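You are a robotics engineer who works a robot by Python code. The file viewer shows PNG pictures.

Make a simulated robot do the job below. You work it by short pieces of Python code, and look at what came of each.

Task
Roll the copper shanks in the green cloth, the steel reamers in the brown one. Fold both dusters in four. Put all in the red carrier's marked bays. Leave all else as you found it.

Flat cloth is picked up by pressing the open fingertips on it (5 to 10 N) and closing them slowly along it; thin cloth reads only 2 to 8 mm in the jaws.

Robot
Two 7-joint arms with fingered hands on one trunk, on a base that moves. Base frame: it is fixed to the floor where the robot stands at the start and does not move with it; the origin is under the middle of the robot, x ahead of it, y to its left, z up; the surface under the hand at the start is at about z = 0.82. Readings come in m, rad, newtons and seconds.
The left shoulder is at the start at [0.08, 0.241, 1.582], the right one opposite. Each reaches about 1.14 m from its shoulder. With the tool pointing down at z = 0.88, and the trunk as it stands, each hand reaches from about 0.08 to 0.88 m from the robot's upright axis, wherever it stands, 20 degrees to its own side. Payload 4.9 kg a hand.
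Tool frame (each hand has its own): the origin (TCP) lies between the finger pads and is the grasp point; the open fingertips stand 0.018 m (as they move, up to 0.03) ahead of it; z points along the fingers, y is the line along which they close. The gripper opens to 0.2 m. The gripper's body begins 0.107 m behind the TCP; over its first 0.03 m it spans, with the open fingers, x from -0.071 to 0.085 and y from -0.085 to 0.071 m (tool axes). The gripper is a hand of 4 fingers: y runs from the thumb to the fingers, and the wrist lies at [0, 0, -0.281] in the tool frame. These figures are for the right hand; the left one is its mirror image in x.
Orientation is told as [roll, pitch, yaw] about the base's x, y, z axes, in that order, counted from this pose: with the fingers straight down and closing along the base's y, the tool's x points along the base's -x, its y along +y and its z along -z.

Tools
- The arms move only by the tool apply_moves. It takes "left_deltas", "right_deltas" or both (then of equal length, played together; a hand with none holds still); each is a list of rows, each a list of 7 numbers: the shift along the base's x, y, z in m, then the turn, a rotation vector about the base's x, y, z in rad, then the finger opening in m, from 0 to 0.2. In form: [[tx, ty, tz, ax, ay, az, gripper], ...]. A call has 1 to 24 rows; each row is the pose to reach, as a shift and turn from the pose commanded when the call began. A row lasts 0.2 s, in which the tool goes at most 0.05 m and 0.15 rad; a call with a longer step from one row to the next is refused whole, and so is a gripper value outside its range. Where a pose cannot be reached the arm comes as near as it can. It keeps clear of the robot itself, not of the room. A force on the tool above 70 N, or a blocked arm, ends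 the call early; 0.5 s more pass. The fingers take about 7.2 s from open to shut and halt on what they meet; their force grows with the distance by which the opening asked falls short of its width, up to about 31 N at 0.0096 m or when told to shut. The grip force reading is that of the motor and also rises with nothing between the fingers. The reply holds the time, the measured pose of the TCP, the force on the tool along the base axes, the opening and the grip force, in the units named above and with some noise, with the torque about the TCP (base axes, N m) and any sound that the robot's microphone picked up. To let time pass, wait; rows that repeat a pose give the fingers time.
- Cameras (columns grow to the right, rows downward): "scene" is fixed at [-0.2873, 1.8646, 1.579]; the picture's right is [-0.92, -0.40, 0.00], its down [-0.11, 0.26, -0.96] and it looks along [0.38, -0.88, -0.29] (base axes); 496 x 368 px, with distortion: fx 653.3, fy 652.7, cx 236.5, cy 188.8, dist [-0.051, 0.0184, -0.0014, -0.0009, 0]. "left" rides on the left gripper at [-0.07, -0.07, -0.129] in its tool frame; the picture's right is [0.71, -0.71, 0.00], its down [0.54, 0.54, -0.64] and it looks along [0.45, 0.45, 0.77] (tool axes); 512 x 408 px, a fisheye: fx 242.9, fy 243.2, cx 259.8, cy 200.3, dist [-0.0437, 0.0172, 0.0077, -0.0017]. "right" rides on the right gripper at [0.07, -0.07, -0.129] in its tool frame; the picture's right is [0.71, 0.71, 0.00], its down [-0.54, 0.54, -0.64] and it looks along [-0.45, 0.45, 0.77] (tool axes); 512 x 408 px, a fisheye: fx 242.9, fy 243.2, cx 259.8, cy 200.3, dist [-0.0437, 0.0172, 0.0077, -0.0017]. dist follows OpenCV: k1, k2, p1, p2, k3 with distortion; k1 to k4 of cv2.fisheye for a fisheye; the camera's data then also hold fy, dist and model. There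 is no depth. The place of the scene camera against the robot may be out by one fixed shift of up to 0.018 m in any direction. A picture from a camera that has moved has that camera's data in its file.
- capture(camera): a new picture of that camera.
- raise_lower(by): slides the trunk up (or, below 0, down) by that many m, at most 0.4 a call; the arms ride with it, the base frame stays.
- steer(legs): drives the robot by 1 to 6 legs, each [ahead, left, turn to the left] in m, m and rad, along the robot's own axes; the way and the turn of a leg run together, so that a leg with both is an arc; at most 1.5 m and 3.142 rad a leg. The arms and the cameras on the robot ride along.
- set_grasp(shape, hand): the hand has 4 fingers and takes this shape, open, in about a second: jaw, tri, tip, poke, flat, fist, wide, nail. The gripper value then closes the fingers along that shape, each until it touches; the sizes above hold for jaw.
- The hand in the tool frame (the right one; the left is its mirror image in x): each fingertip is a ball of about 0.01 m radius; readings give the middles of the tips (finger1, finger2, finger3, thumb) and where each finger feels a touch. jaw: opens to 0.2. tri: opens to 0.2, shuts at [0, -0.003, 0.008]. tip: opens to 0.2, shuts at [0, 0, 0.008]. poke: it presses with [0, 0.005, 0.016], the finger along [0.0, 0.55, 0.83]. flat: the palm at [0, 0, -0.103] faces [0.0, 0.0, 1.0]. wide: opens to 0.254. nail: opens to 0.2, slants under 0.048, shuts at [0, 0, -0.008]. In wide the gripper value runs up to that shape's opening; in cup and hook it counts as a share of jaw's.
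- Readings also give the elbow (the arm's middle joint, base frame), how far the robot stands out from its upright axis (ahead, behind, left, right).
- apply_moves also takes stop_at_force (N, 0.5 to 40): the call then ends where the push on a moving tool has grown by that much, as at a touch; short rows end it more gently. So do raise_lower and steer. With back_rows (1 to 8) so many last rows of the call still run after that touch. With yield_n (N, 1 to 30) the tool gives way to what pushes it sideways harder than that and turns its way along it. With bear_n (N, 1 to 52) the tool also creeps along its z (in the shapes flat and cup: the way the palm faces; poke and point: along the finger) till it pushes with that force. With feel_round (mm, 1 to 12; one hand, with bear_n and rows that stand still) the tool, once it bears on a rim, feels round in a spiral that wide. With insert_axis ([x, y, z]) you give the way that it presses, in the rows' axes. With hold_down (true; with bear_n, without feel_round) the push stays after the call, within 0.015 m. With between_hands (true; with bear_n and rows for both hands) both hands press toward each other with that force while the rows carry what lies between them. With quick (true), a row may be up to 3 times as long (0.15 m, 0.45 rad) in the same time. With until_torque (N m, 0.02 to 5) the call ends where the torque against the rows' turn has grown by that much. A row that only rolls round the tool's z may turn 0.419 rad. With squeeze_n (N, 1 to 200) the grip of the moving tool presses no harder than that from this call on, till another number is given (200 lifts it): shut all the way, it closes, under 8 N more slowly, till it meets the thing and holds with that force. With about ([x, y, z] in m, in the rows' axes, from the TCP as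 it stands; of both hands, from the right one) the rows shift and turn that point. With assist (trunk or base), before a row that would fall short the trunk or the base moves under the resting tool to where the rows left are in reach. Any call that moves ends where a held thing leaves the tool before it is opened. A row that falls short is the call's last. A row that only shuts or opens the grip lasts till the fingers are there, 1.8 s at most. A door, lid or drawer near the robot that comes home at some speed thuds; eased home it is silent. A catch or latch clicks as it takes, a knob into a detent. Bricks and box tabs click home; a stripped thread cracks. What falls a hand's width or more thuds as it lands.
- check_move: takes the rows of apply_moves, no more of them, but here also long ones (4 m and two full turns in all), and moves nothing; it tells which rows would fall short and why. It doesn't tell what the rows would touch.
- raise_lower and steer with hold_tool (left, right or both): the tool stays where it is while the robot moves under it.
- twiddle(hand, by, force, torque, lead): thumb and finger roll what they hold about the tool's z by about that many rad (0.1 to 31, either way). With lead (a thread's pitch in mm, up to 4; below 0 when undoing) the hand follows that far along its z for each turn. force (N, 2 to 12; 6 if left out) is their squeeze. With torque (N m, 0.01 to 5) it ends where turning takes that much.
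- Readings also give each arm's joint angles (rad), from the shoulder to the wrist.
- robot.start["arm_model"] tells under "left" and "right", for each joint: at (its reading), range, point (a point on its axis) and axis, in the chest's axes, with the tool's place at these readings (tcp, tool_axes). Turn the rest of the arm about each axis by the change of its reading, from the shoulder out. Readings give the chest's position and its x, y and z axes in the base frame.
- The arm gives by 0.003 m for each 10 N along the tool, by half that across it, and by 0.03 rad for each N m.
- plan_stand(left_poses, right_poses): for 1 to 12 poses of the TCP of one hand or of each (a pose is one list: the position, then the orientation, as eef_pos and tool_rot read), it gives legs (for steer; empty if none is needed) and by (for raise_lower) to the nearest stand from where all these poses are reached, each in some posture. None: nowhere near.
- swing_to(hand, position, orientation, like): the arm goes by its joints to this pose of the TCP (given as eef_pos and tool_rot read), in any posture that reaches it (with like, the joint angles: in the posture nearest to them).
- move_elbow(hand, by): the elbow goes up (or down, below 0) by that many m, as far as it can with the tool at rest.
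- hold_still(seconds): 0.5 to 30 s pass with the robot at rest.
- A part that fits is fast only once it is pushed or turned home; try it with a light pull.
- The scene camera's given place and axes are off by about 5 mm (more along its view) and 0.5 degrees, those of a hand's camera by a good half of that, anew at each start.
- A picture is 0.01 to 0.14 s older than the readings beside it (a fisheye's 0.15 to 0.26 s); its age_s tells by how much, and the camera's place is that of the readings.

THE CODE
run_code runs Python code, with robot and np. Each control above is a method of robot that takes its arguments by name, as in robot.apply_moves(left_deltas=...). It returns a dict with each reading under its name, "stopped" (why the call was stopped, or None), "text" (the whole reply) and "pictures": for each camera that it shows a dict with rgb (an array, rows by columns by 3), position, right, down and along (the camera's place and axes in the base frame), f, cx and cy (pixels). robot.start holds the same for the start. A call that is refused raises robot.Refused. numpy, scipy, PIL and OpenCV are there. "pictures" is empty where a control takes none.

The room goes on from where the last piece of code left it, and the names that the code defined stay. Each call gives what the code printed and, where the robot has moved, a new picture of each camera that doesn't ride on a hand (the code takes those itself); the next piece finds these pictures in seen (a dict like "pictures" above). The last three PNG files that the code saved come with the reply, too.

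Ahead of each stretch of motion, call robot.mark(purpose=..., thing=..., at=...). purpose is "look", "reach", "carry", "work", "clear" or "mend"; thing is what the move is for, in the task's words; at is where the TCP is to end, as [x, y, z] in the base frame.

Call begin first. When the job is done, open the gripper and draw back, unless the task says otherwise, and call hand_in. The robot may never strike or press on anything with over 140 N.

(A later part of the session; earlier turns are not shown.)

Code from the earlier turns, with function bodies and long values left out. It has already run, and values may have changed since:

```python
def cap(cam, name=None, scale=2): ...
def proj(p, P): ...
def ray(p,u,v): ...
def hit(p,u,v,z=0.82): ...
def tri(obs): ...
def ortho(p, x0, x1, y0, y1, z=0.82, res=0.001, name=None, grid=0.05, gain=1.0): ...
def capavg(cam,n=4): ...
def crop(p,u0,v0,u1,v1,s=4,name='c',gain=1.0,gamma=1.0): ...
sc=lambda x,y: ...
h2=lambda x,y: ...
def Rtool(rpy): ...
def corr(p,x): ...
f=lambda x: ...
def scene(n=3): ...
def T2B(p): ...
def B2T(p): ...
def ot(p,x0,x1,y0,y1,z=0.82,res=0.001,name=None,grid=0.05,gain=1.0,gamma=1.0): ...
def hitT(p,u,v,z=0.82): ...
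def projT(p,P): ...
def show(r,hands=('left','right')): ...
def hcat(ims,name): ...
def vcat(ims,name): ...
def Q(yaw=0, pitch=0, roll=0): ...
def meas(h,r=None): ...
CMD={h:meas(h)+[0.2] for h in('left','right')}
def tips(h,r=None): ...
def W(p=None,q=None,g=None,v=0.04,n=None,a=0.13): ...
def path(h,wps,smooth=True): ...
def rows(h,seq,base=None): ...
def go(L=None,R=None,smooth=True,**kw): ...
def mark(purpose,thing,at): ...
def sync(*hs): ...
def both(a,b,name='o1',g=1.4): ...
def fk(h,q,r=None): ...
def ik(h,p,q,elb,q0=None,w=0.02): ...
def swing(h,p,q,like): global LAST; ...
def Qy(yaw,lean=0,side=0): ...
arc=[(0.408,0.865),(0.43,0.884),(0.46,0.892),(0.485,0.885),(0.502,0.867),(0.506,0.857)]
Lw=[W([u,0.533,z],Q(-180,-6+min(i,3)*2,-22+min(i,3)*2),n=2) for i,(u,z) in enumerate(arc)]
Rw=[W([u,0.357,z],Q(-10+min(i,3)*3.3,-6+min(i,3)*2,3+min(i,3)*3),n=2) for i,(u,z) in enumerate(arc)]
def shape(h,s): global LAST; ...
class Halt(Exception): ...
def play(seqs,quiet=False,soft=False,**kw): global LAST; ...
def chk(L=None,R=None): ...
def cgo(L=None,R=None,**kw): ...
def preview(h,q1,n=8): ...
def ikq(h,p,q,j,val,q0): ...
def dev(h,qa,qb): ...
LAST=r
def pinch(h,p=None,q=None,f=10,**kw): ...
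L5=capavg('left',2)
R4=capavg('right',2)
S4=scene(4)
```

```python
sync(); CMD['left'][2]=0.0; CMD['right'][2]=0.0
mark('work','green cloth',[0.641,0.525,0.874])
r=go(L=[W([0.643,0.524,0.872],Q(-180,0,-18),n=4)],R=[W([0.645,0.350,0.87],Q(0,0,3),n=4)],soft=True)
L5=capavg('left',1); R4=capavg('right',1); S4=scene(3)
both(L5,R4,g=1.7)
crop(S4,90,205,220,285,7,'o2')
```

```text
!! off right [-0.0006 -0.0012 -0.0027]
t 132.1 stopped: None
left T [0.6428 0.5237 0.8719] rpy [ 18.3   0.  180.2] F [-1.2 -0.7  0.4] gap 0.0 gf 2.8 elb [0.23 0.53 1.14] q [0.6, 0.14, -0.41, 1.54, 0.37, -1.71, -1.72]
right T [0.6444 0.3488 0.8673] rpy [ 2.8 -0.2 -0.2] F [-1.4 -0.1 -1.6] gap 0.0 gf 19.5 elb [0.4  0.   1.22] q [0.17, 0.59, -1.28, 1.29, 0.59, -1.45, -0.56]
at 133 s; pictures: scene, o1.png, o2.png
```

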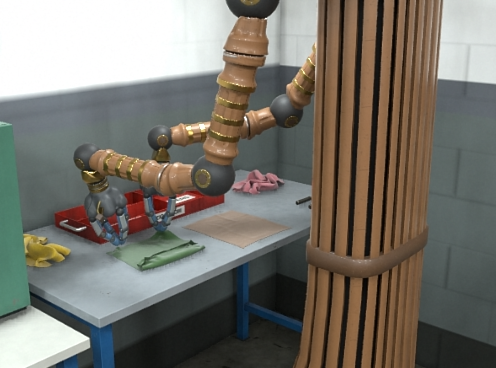

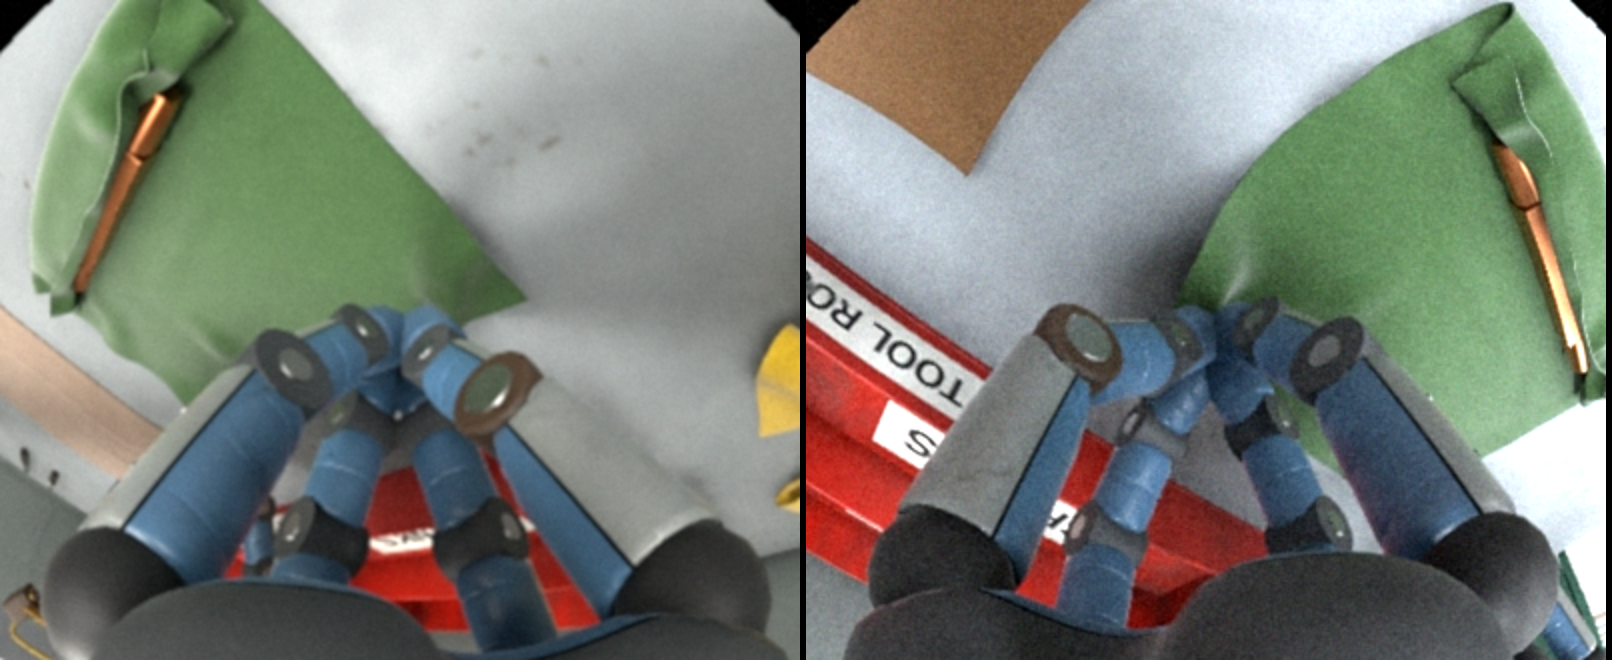

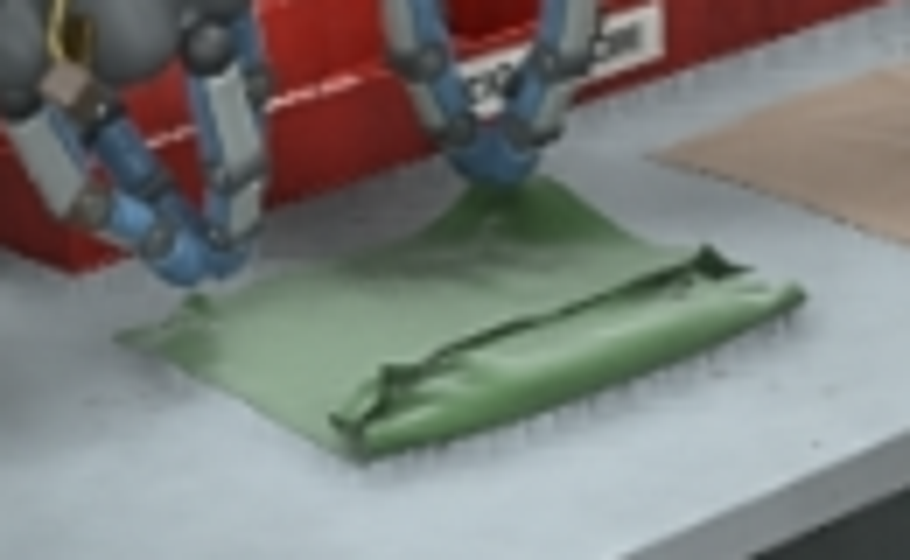

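```python
def px2(x,y,off=56): return ((x+0.5)/2-0.5+off,(y+0.5)/2-0.5)
print(hitT(L5,*px2(525,299),z=0.822).round(4))
sync()
mark('mend','green cloth',[0.648,0.532,0.84])
r=cgo(L=[W([0.648,0.535,0.862],Q(-180),0.04,n=6),W([0.648,0.533,0.85],n=2)],R=[W([0.645,0.358,0.858],Q(0,0,20),n=5)],squeeze_n=200)
L5=capavg('left',1)
hcat([crop(L5,56,0,456,330,2,'o1',1.6),ot(L5,0.56,0.72,0.40,0.62,z=0.822,res=0.0004,grid=0.02,gain=1.6)],'o1')
```

```text
[0.6671 0.549  0.822 ]
['every row is in reach']
t 134.9 stopped: None
left T [0.6482 0.5327 0.8503] rpy [ -0.2   0.  179.9] F [0.5 0.4 0. ] gap 0.0412 gf 0.0 elb [0.23 0.52 1.14] q [0.52, 0.13, -0.49, 1.54, 0.06, -1.65, -1.6]
right T [0.6448 0.3582 0.858 ] rpy [20.2  0.2  0.1] F [-2.   1.4  0.7] gap 0.0041 gf 0.1 elb [ 0.35 -0.03  1.19] q [0.35, 0.47, -1.25, 1.34, 0.69, -1.25, -0.79]
at 135 s; pictures: scene, o1.png
```

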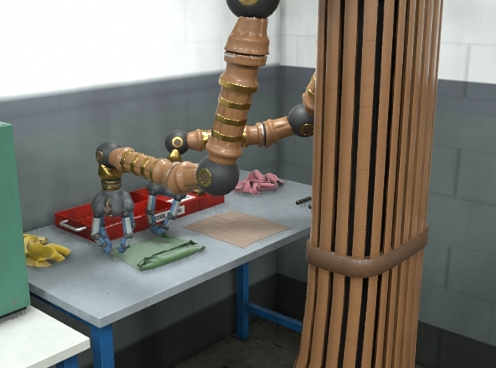

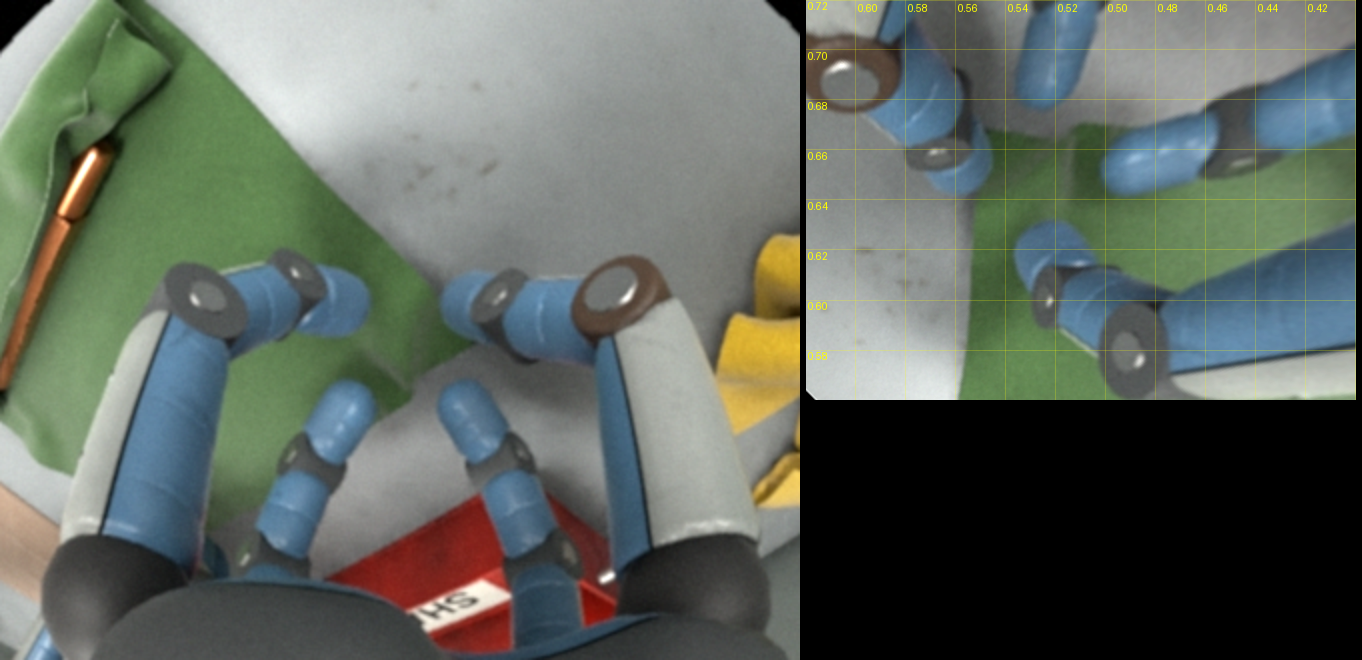

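```python
R4=capavg('right',2); S4=scene(3)
hcat([crop(R4,56,0,456,330,2,'o1',1.6),crop(S4,90,205,220,285,6,'o1')],'o1')
print(LAST['right_fingertips'])
```

```text
[[0.0107, -0.0001, 0.0103], [-0.0034, 0.009, 0.0093], [-0.0144, -0.0015, 0.0077], [0.0, -0.0121, 0.0072]]
at 135 s; pictures: o1.png
```

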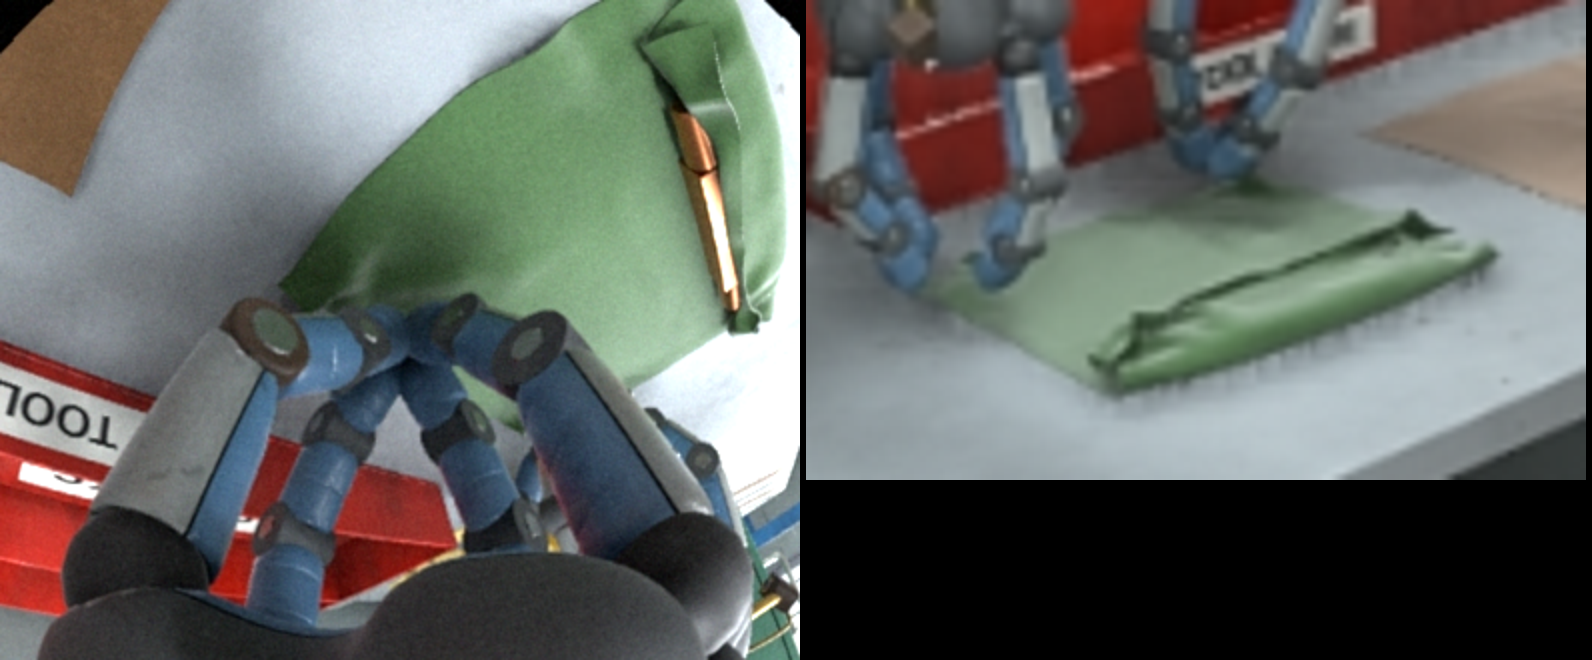

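```python
print(hitT(R4,*px2(279,285),z=0.823).round(4))
sync()
mark('mend','green cloth',[0.653,0.521,0.84])
r=cgo(L=[W([0.653,0.521,0.845],n=3)],R=[W([0.645,0.325,0.865],Q(0,0,5),0.04,n=7)],quiet=True)
r=pinch('left',[0.653,0.521,0.8425])
r=cgo(L=[W([0.651,0.517,0.85],Q(-180,0,-8),n=2),W([0.647,0.508,0.852],Q(-180,0,-25),n=3)],R=[W(n=2),W([0.647,0.335,0.856],Q(0),n=3)])
L5=capavg('left',1); R4=capavg('right',1)
both(L5,R4,g=1.7)
ot(R4,0.56,0.72,0.26,0.56,z=0.822,res=0.0004,grid=0.02,gain=1.5,name='o2')
```

```text
[0.6571 0.3167 0.823 ]
['every row is in reach']
pressed [0.6538 0.5211 0.8395] [-1.4 -1.1  9.8] [None, None, [0.0274, -0.0009, 0.0187], None]
t 140.5 stopped: None
left T [0.6538 0.5214 0.8403] rpy [-2.000e-01  1.000e-01  1.799e+02] F [-0.1  2.4  7.3] gap 0.0 gf 31.1 elb [0.23 0.52 1.14] q [0.5, 0.14, -0.5, 1.5, 0.06, -1.62, -1.57]
['every row is in reach']
t 142.0 stopped: None
left T [0.6463 0.5078 0.8513] rpy [2.510e+01 1.000e-01 1.798e+02] F [-1.9  1.4 -0.7] gap 0.0 gf 31.4 elb [0.24 0.53 1.15] q [0.59, 0.16, -0.37, 1.43, 0.49, -1.67, -1.77]
right T [0.6474 0.3354 0.8562] rpy [ 0.  -0.3 -0. ] F [-1.  -0.5  0.6] gap 0.0391 gf 0.1 elb [0.4  0.   1.22] q [0.16, 0.6, -1.29, 1.25, 0.57, -1.45, -0.56]
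at 142 s; pictures: scene, o1.png, o2.png
```

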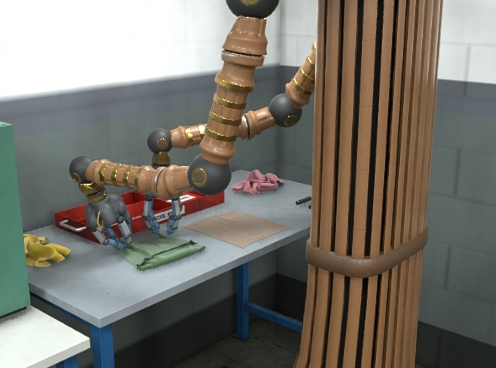

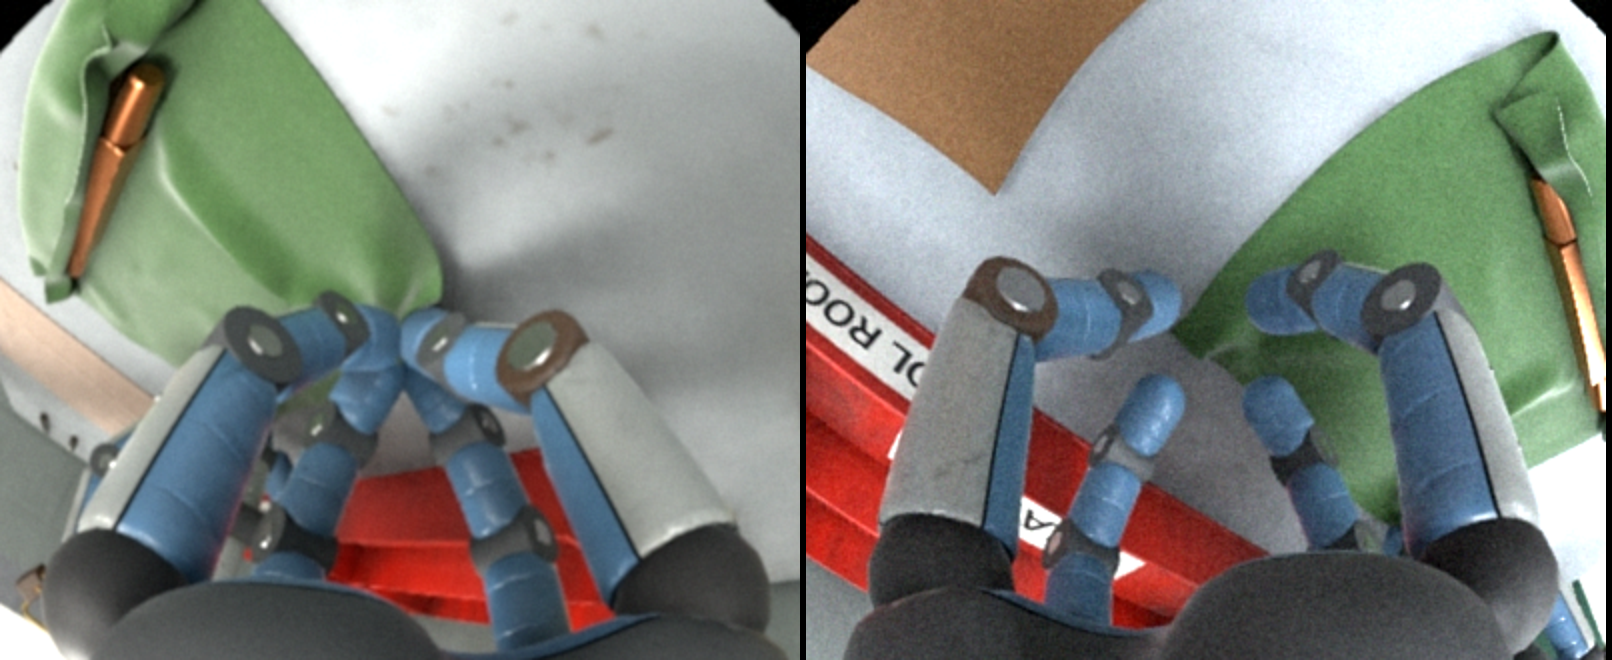

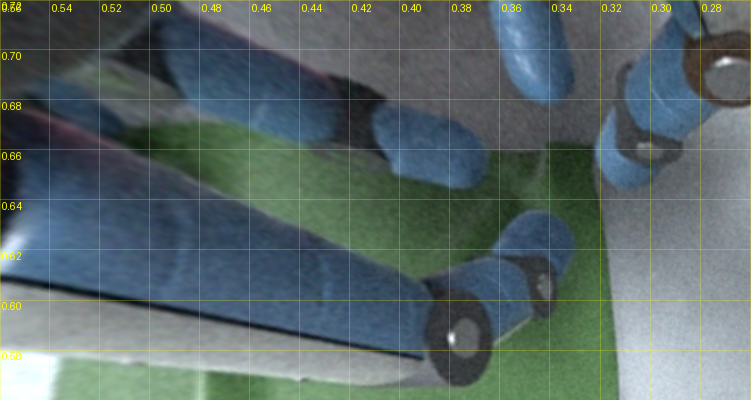

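```python
sync('right')
r=cgo(R=[W([0.649,0.352,0.845],n=3)],quiet=True)
r=pinch('right',[0.649,0.352,0.8425]); show(r,['left'])
arc=arcpts((0.515,0.829),0.128,20,90,5)+arcpts((0.515,0.847),0.110,108,144,3)
Lw=[W([u+0.002,0.512+min(i,3)*0.002,z],Q(-180,0,-23+min(i,3)*1.5),n=2) for i,(u,z) in enumerate(arc)]
Rw=[W([u-0.002,0.355+min(i,3)*0.001,z],Q(0,0,min(18,5*i+4)),n=2) for i,(u,z) in enumerate(arc)]
mark('work','green cloth',[0.428,0.518,0.912])
if r['left_grip_force']>20 and r['right_grip_force']>20:
    r=cgo(Lw,Rw)
L5=capavg('left',1); R4=capavg('right',1)
both(L5,R4,g=1.6)
```

```text
['every row is in reach']
pressed [0.6495 0.3522 0.8397] [-1.1 -0.2 10.1] [None, None, None, [0.0018, -0.0313, 0.0188]]
t 146.9 stopped: None
right T [0.6496 0.3523 0.8406] rpy [ 0.  -0.3 -0. ] F [-2.2 -0.2  8.7] gap 0.0 gf 30.6 elb [0.41 0.02 1.22] q [0.08, 0.62, -1.26, 1.16, 0.59, -1.4, -0.56]
t 146.9 stopped: None
left T [0.6461 0.5078 0.8513] rpy [2.510e+01 1.000e-01 1.798e+02] F [-1.7 -0.1 -0.5] gap 0.0 gf 30.6 elb [0.24 0.54 1.15] q [0.59, 0.16, -0.37, 1.43, 0.49, -1.66, -1.77]
Traceback (most recent call last):
  File "code46", line 5, in <module>
    arc=arcpts((0.515,0.829),0.128,20,90,5)+arcpts((0.515,0.847),0.110,108,144,3)
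        ^^^^^^
NameError: name 'arcpts' is not defined
at 147 s; pictures: scene
```

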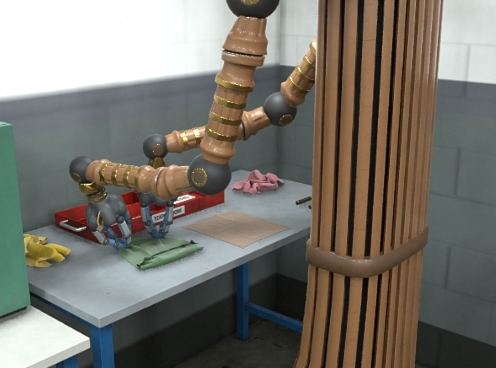

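```python
def arcpts(c,rad,a0,a1,n): return [(c[0]+rad*np.cos(a),c[1]+rad*np.sin(a)) for a in np.radians(np.linspace(a0,a1,n))]
arc=arcpts((0.515,0.829),0.128,20,90,5)+arcpts((0.515,0.847),0.110,108,144,3)
Lw=[W([u+0.002,0.512+min(i,3)*0.002,z],Q(-180,0,-23+min(i,3)*1.5),n=2) for i,(u,z) in enumerate(arc)]
Rw=[W([u-0.002,0.355+min(i,3)*0.001,z],Q(0,0,min(18,5*i+4)),n=2) for i,(u,z) in enumerate(arc)]
mark('work','green cloth',[0.428,0.518,0.912])
r=cgo(Lw,Rw)
L5=capavg('left',1); R4=capavg('right',1)
both(L5,R4,g=1.6)
```

```text
['every row is in reach']
t 151.2 stopped: None
left T [0.4269 0.5174 0.9107] rpy [ 18.5  -0.2 180. ] F [-2.7 -0.  -0.4] gap 0.0 gf 30.9 elb [0.06 0.41 1.14] q [0.68, -0.34, -0.21, 2.08, 0.23, -1.89, -1.99]
right T [0.4225 0.3577 0.9137] rpy [18.   0.2  0.2] F [-0.2  0.5 -0.9] gap 0.0 gf 30.8 elb [ 0.23 -0.09  1.15] q [1.12, 0.34, -2.15, 1.94, 0.43, -1.46, -0.46]
at 151 s; pictures: scene, o1.png
```

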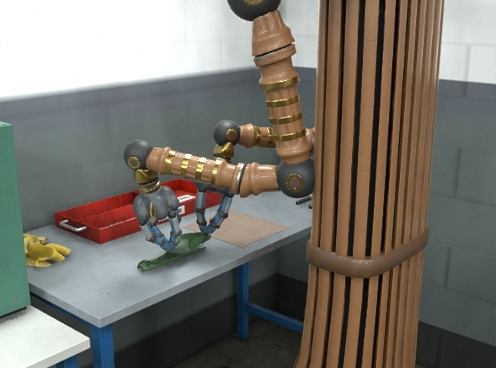

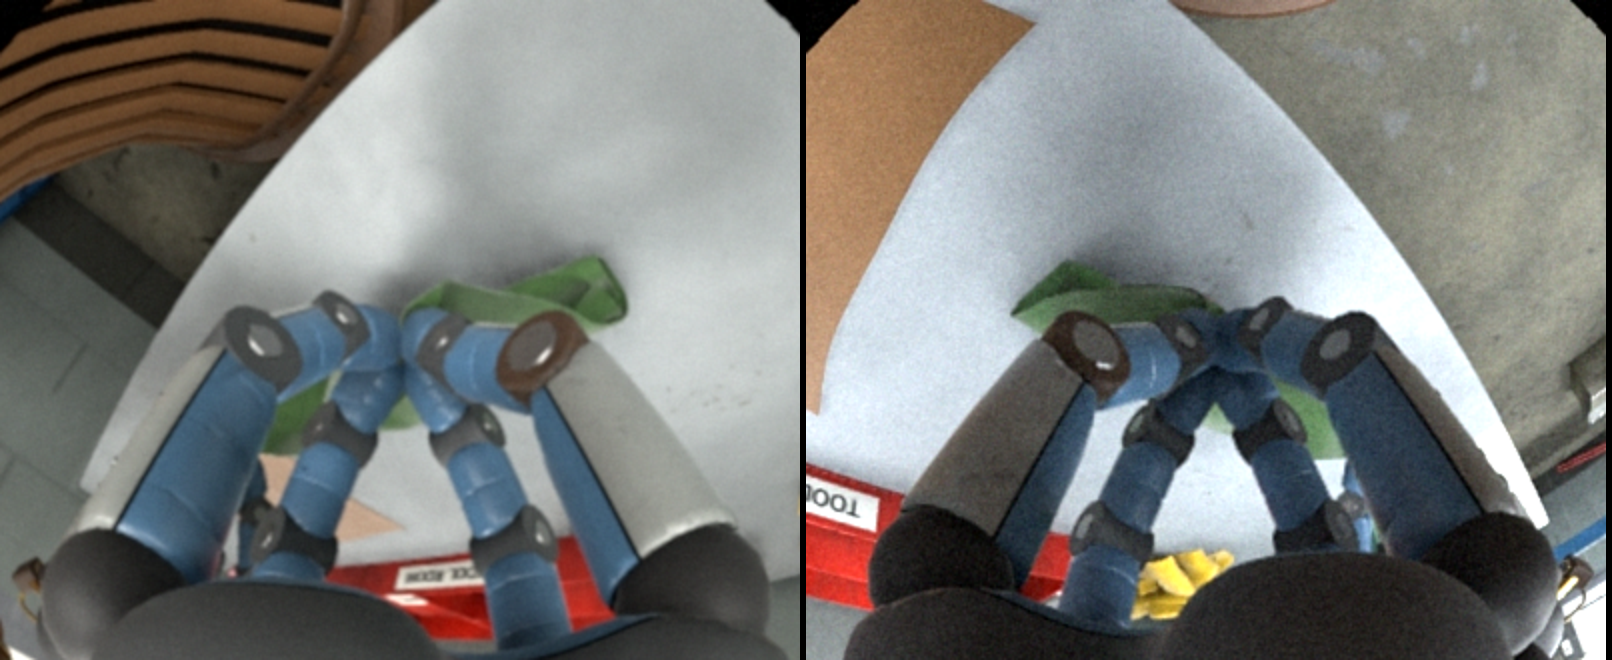

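```python
sync()
mark('work','green cloth',[0.405,0.52,0.848])
r=cgo(L=[W([0.411,0.519,0.88],n=2),W([0.404,0.521,0.85],Q(-180,0,-16),n=3)],R=[W([0.407,0.356,0.88],n=2),W([0.400,0.353,0.85],Q(0,0,16),n=3)])
L5=capavg('left',1); R4=capavg('right',1)
mark('clear','green cloth',[0.44,0.62,0.93])
r=go(L=[W([0.402,0.526,0.852],g=0.03,n=2)],R=[W([0.398,0.348,0.852],g=0.03,n=2)],smooth=False,quiet=True)
r=cgo(L=[W([0.40,0.545,0.88],g=0.05,n=4),W([0.46,0.66,0.93],Q(-180),0.08,n=6)],R=[W([0.396,0.33,0.88],g=0.05,n=4),W([0.47,0.36,0.925],Q(30),0.08,n=6)])
L6=capavg('left',1); R6=capavg('right',1); S4=scene(3)
both(L6,R6,g=1.5)
hcat([ot(R6,0.35,0.58,0.28,0.60,z=0.83,res=0.0004,grid=0.02,gain=1.5),crop(S4,110,225,220,290,7,'o2')],'o2')
```

```text
['every row is in reach']
t 154.9 stopped: None
left T [0.4042 0.5208 0.8497] rpy [1.630e+01 1.000e-01 1.799e+02] F [-0.6 -0.5 -0.1] gap 0.0 gf 30.7 elb [-0.    0.53  1.16] q [-0.17, -0.43, 0.36, 1.98, 0.43, -1.62, -1.72]
right T [0.4006 0.3535 0.8494] rpy [16.1 -0.2 -0.2] F [-0.8  1.4  1.9] gap 0.0 gf 31.0 elb [ 0.22 -0.1   1.15] q [1.13, 0.36, -2.26, 1.82, 0.38, -1.33, -0.41]
['every row is in reach']
t 159.1 stopped: None
left T [0.4612 0.6608 0.9286] rpy [-1.000e-01  1.000e-01  1.797e+02] F [ 0.3  0.6 -0.9] gap 0.0803 gf 0.1 elb [0.07 0.53 1.14] q [-0.24, -0.25, 0.61, 2.05, 0.14, -1.84, -1.89]
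right T [0.4714 0.3604 0.9247] rpy [-0.1  0.  29.8] F [0.6 1.1 1.2] gap 0.0803 gf 0.1 elb [ 0.29 -0.01  1.16] q [0.39, 0.34, -1.49, 1.76, 0.34, -1.78, -0.92]
at 159 s; pictures: scene, o1.png, o2.png
```

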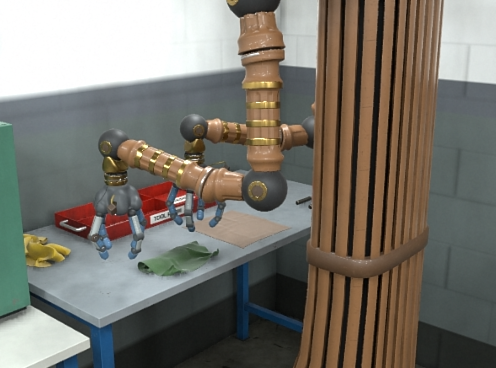

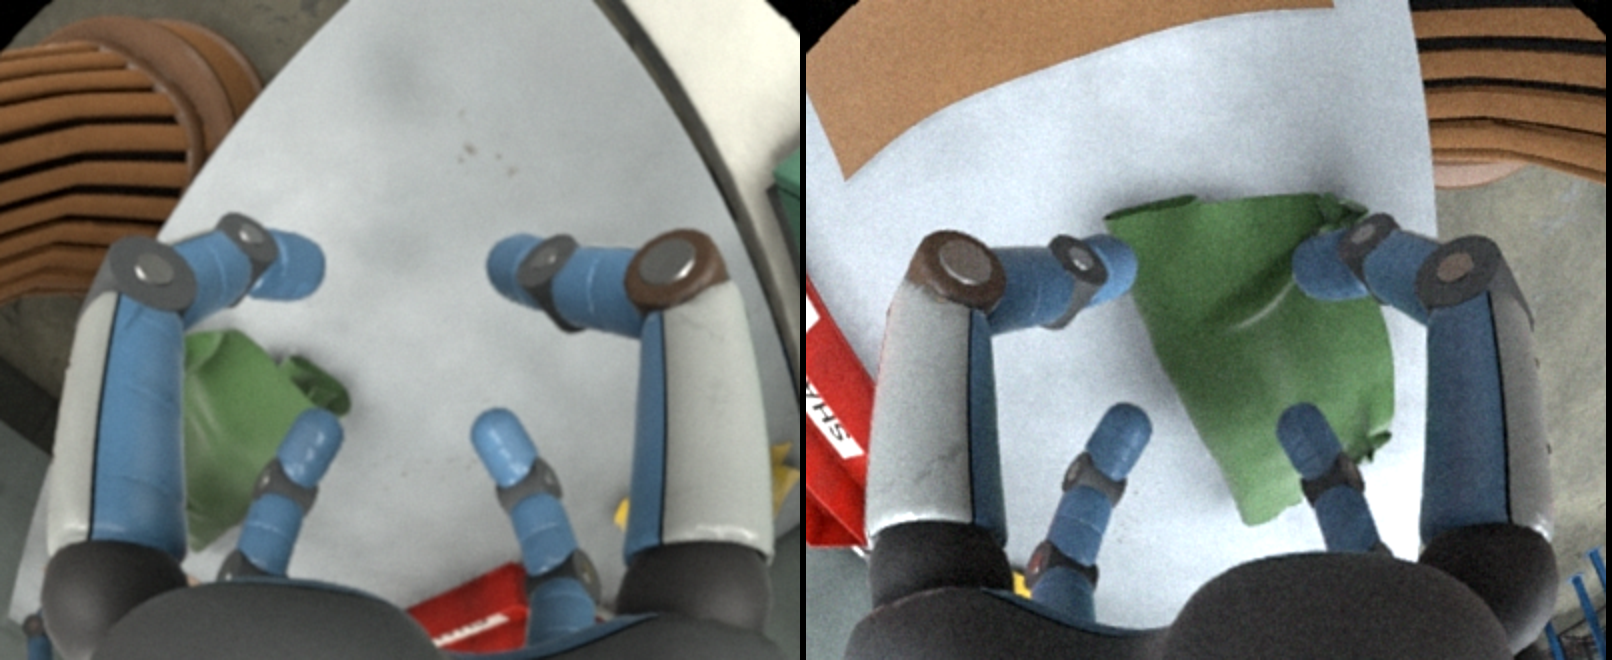

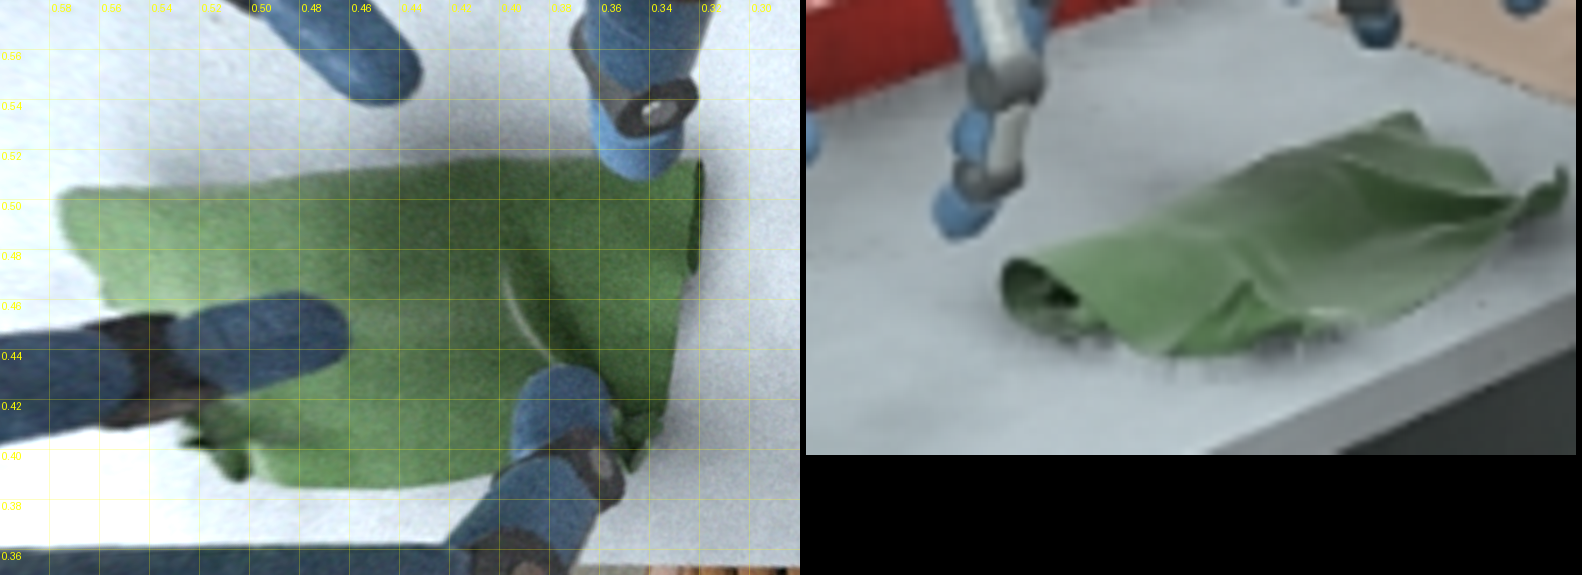

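```python
sync()
mark('reach','green cloth',[0.483,0.4455,0.885])
Lw=[W(n=2),W([0.483,0.4455,0.89],Q(-135),0.115,n=12)]
Rw=[W([0.49,-0.10,0.93],Q(40),0.06,n=11),W([0.512,-0.285,0.885],Q(42),0.055,n=6)]
r=cgo(Lw,Rw)
L6=capavg('left',2); R6=capavg('right',2); S4=scene(3)
both(L6,R6,g=1.5)
hcat([ot(L6,0.35,0.58,0.28,0.60,z=0.838,res=0.0004,grid=0.02,gain=1.6),ot(R6,0.40,0.56,-0.42,-0.16,z=0.829,res=0.0004,grid=0.02,gain=1.3)],'o2')
```

```text
['every row is in reach']
t 164.0 stopped: None
left T [0.4815 0.4445 0.891 ] rpy [   0.     0.2 -134.8] F [-0.5  0.3 -0.2] gap 0.1148 gf 0.1 elb [0.07 0.51 1.14] q [-0.25, -0.26, 0.1, 2.01, 0.03, -1.75, -0.63]
right T [ 0.5112 -0.2857  0.8844] rpy [ 0.  -0.1 42.2] F [-0.9 -1.1  0. ] gap 0.0545 gf 0.1 elb [ 0.17 -0.4   1.38] q [1.57, 1.17, -2.2, 1.72, 1.01, -1.06, -1.88]
at 164 s; pictures: scene, o1.png, o2.png
```

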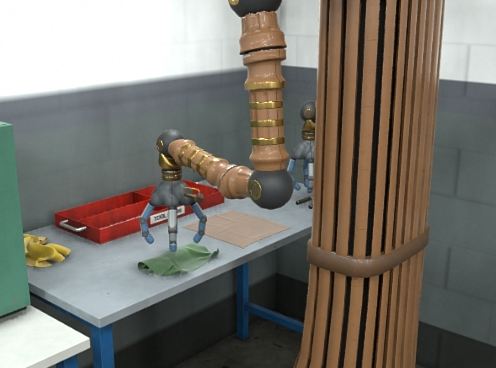

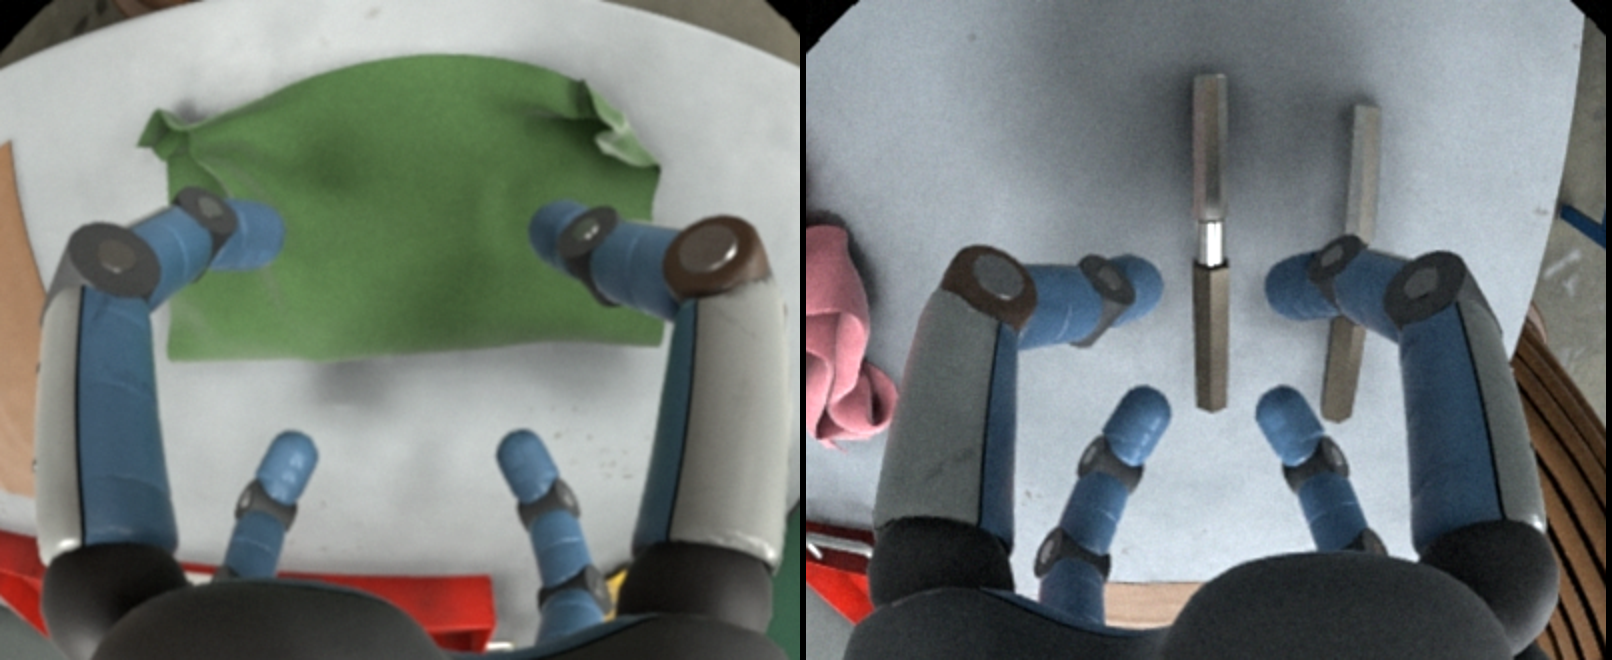

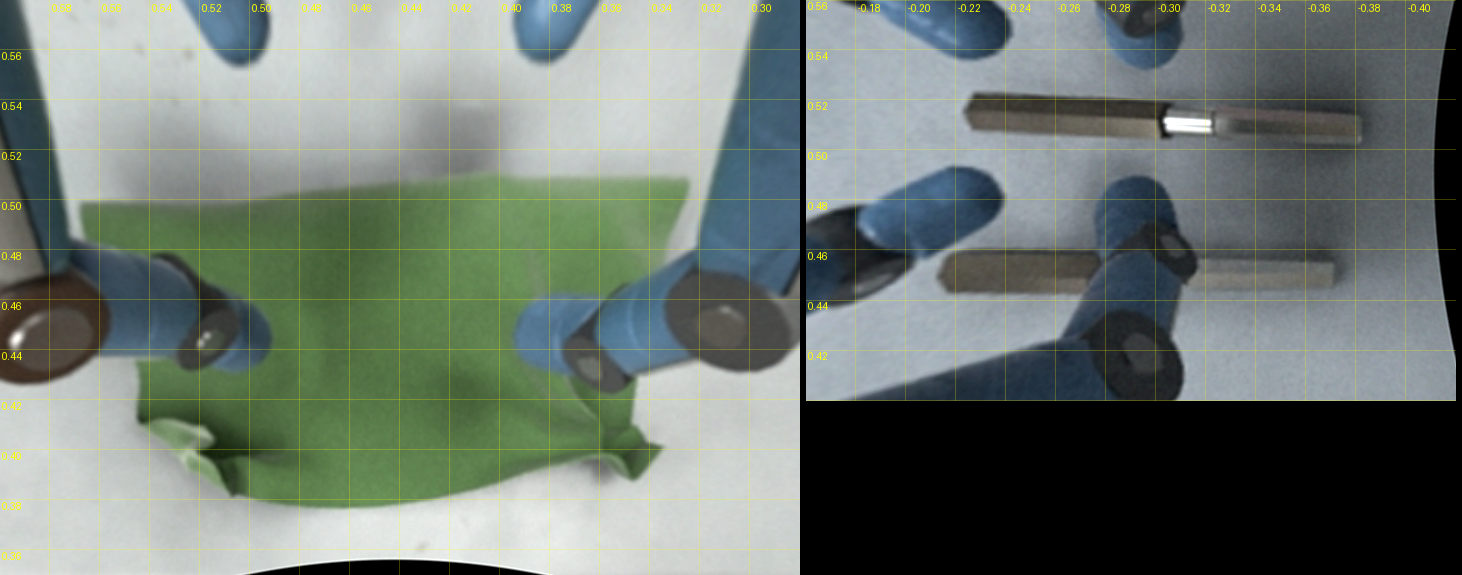

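```python
sync()
mark('reach','green cloth',[0.478,0.4455,0.841])
r=go(L=[W([0.478,0.4455,0.852],Q(-130),v=0.013),W([0.478,0.4455,0.8415],v=0.005)])
print(tips('left').round(4))
L5=capavg('left',1)
r=go(L=[W(g=0.06),W(n=3)],smooth=False,soft=True)
print(tips('left').round(4),r.get('left_touch'))
L6=capavg('left',1)
both(L5,L6,g=1.7)
```

```text
t 165.9 stopped: None
left T [0.478  0.446  0.8419] rpy [-1.0e-01 -2.0e-01 -1.3e+02] F [-0.3  1.6 -0.8] gap 0.1148 gf 0.1 elb [0.07 0.51 1.14] q [-0.24, -0.26, 0.09, 1.9, 0.03, -1.64, -0.55]
[[0.4343 0.3945 0.8335]
 [0.5294 0.4029 0.8344]
 [0.5212 0.4964 0.834 ]
 [0.427  0.489  0.8334]]
t 168.3 stopped: None
left T [0.4782 0.4457 0.8413] rpy [-1.000e-01 -2.000e-01 -1.301e+02] F [-1.   0.3  1. ] gap 0.0597 gf 3.2 elb [0.07 0.51 1.14] q [-0.24, -0.26, 0.09, 1.89, 0.03, -1.64, -0.55]
[[0.4474 0.4263 0.8358]
 [0.5132 0.4268 0.8345]
 [0.5142 0.4677 0.8342]
 [0.4487 0.4704 0.833 ]] [None, [0.002, 0.0328, 0.0082], [0.0355, 0.0072, 0.0075], None]
at 168 s; pictures: scene, o1.png
```

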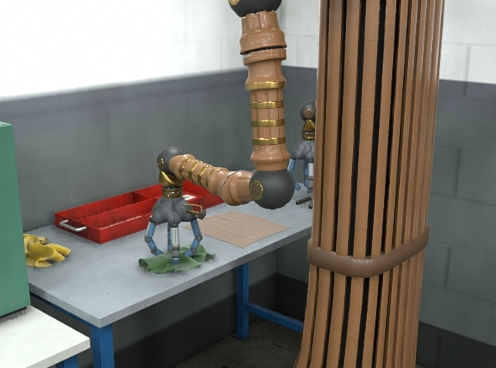

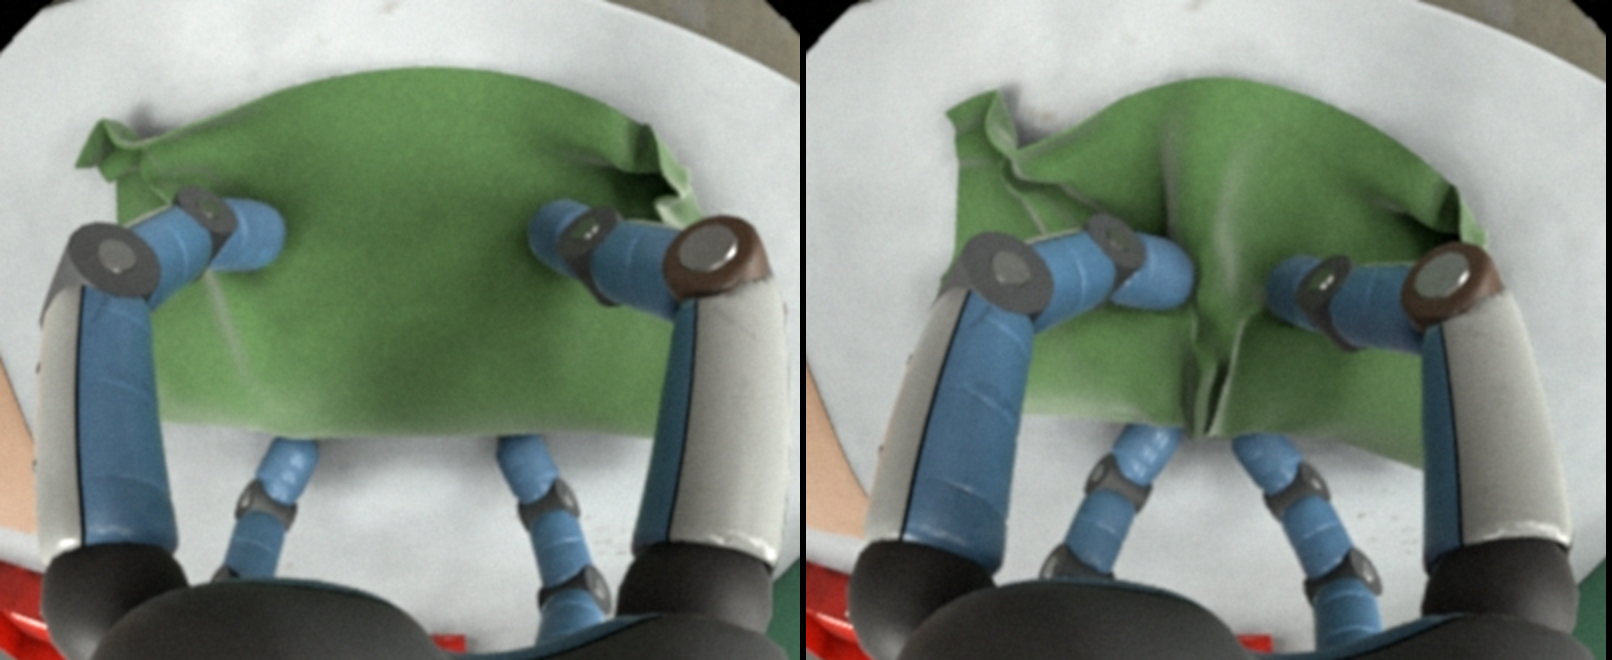

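```python
sync('left')
r=go(L=[W(n=3),W(g=0.045),W(n=3)],bear_n=4,smooth=False,soft=True)
print(tips('left').round(4),r.get('left_touch'),r['left_fingertips'])
L6=capavg('left',1); S4=scene(3)
hcat([crop(L6,56,0,456,330,2,'o1',1.7),crop(S4,110,215,220,290,7,'o1')],'o1')
```

```text
t 174.7 stopped: None
left T [0.4778 0.4458 0.8384] rpy [  -0.4   -0.3 -130. ] F [-1.6  1.4  4.9] gap 0.0528 gf 25.9 elb [0.07 0.51 1.14] q [-0.24, -0.26, 0.09, 1.88, 0.02, -1.63, -0.55]
[[0.4479 0.4436 0.8379]
 [0.5093 0.4305 0.8327]
 [0.5141 0.4531 0.8351]
 [0.4525 0.4669 0.8317]] [[-0.0184, -0.0146, 0.0013], [0.0063, 0.0273, 0.0065], [0.0262, 0.0173, 0.003], [0.0033, -0.0259, 0.0051]] [[-0.0209, -0.0215, 0.0008], [0.0086, 0.034, 0.0054], [0.029, 0.0231, 0.003], [0.0, -0.0329, 0.0069]]
at 175 s; pictures: scene, o1.png
```

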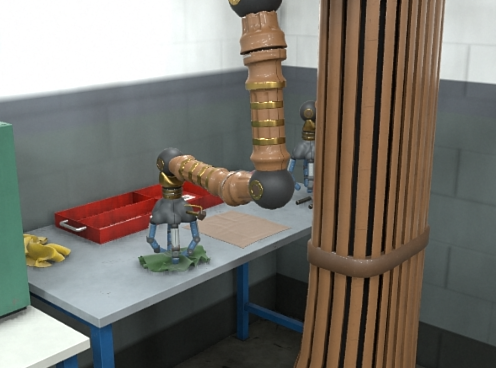

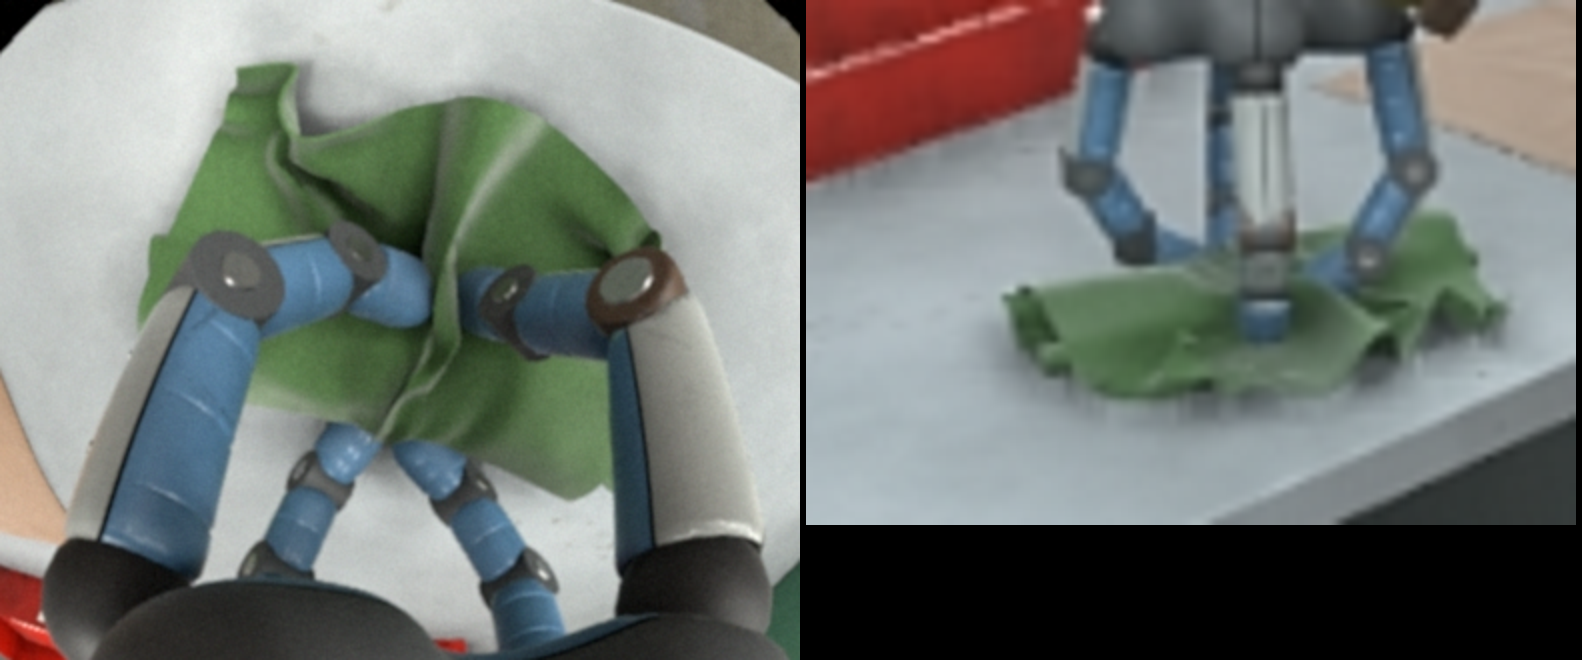

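```python
mark('mend','green cloth',[0.478,0.4455,0.91])
r=go(L=[W(g=0.07,n=4),W(g=0.14,n=14)],bear_n=4,smooth=False,soft=True)
L5=capavg('left',1)
r=go(L=[W([0.478,0.4455,0.905],Q(-130),0.17,n=6)])
L6=capavg('left',2); S4=scene(3)
both(L5,L6,g=1.6)
hcat([ot(L6,0.35,0.58,0.28,0.60,z=0.835,res=0.0004,grid=0.02,gain=1.6),crop(S4,110,225,220,290,7,'o2')],'o2')
```

```text
t 180.4 stopped: None
left T [0.4781 0.4461 0.8392] rpy [-1.0e-01 -2.0e-01 -1.3e+02] F [0.7 1.4 3.6] gap 0.1421 gf 1.1 elb [0.07 0.51 1.14] q [-0.24, -0.26, 0.09, 1.89, 0.03, -1.63, -0.55]
t 182.1 stopped: None
left T [0.4781 0.4449 0.9039] rpy [ 0.000e+00 -1.000e-01 -1.301e+02] F [-0.2  0.3 -1.6] gap 0.1679 gf 0.2 elb [0.07 0.51 1.14] q [-0.23, -0.26, 0.09, 2.04, 0.03, -1.78, -0.55]
at 182 s; pictures: scene, o1.png, o2.png
```

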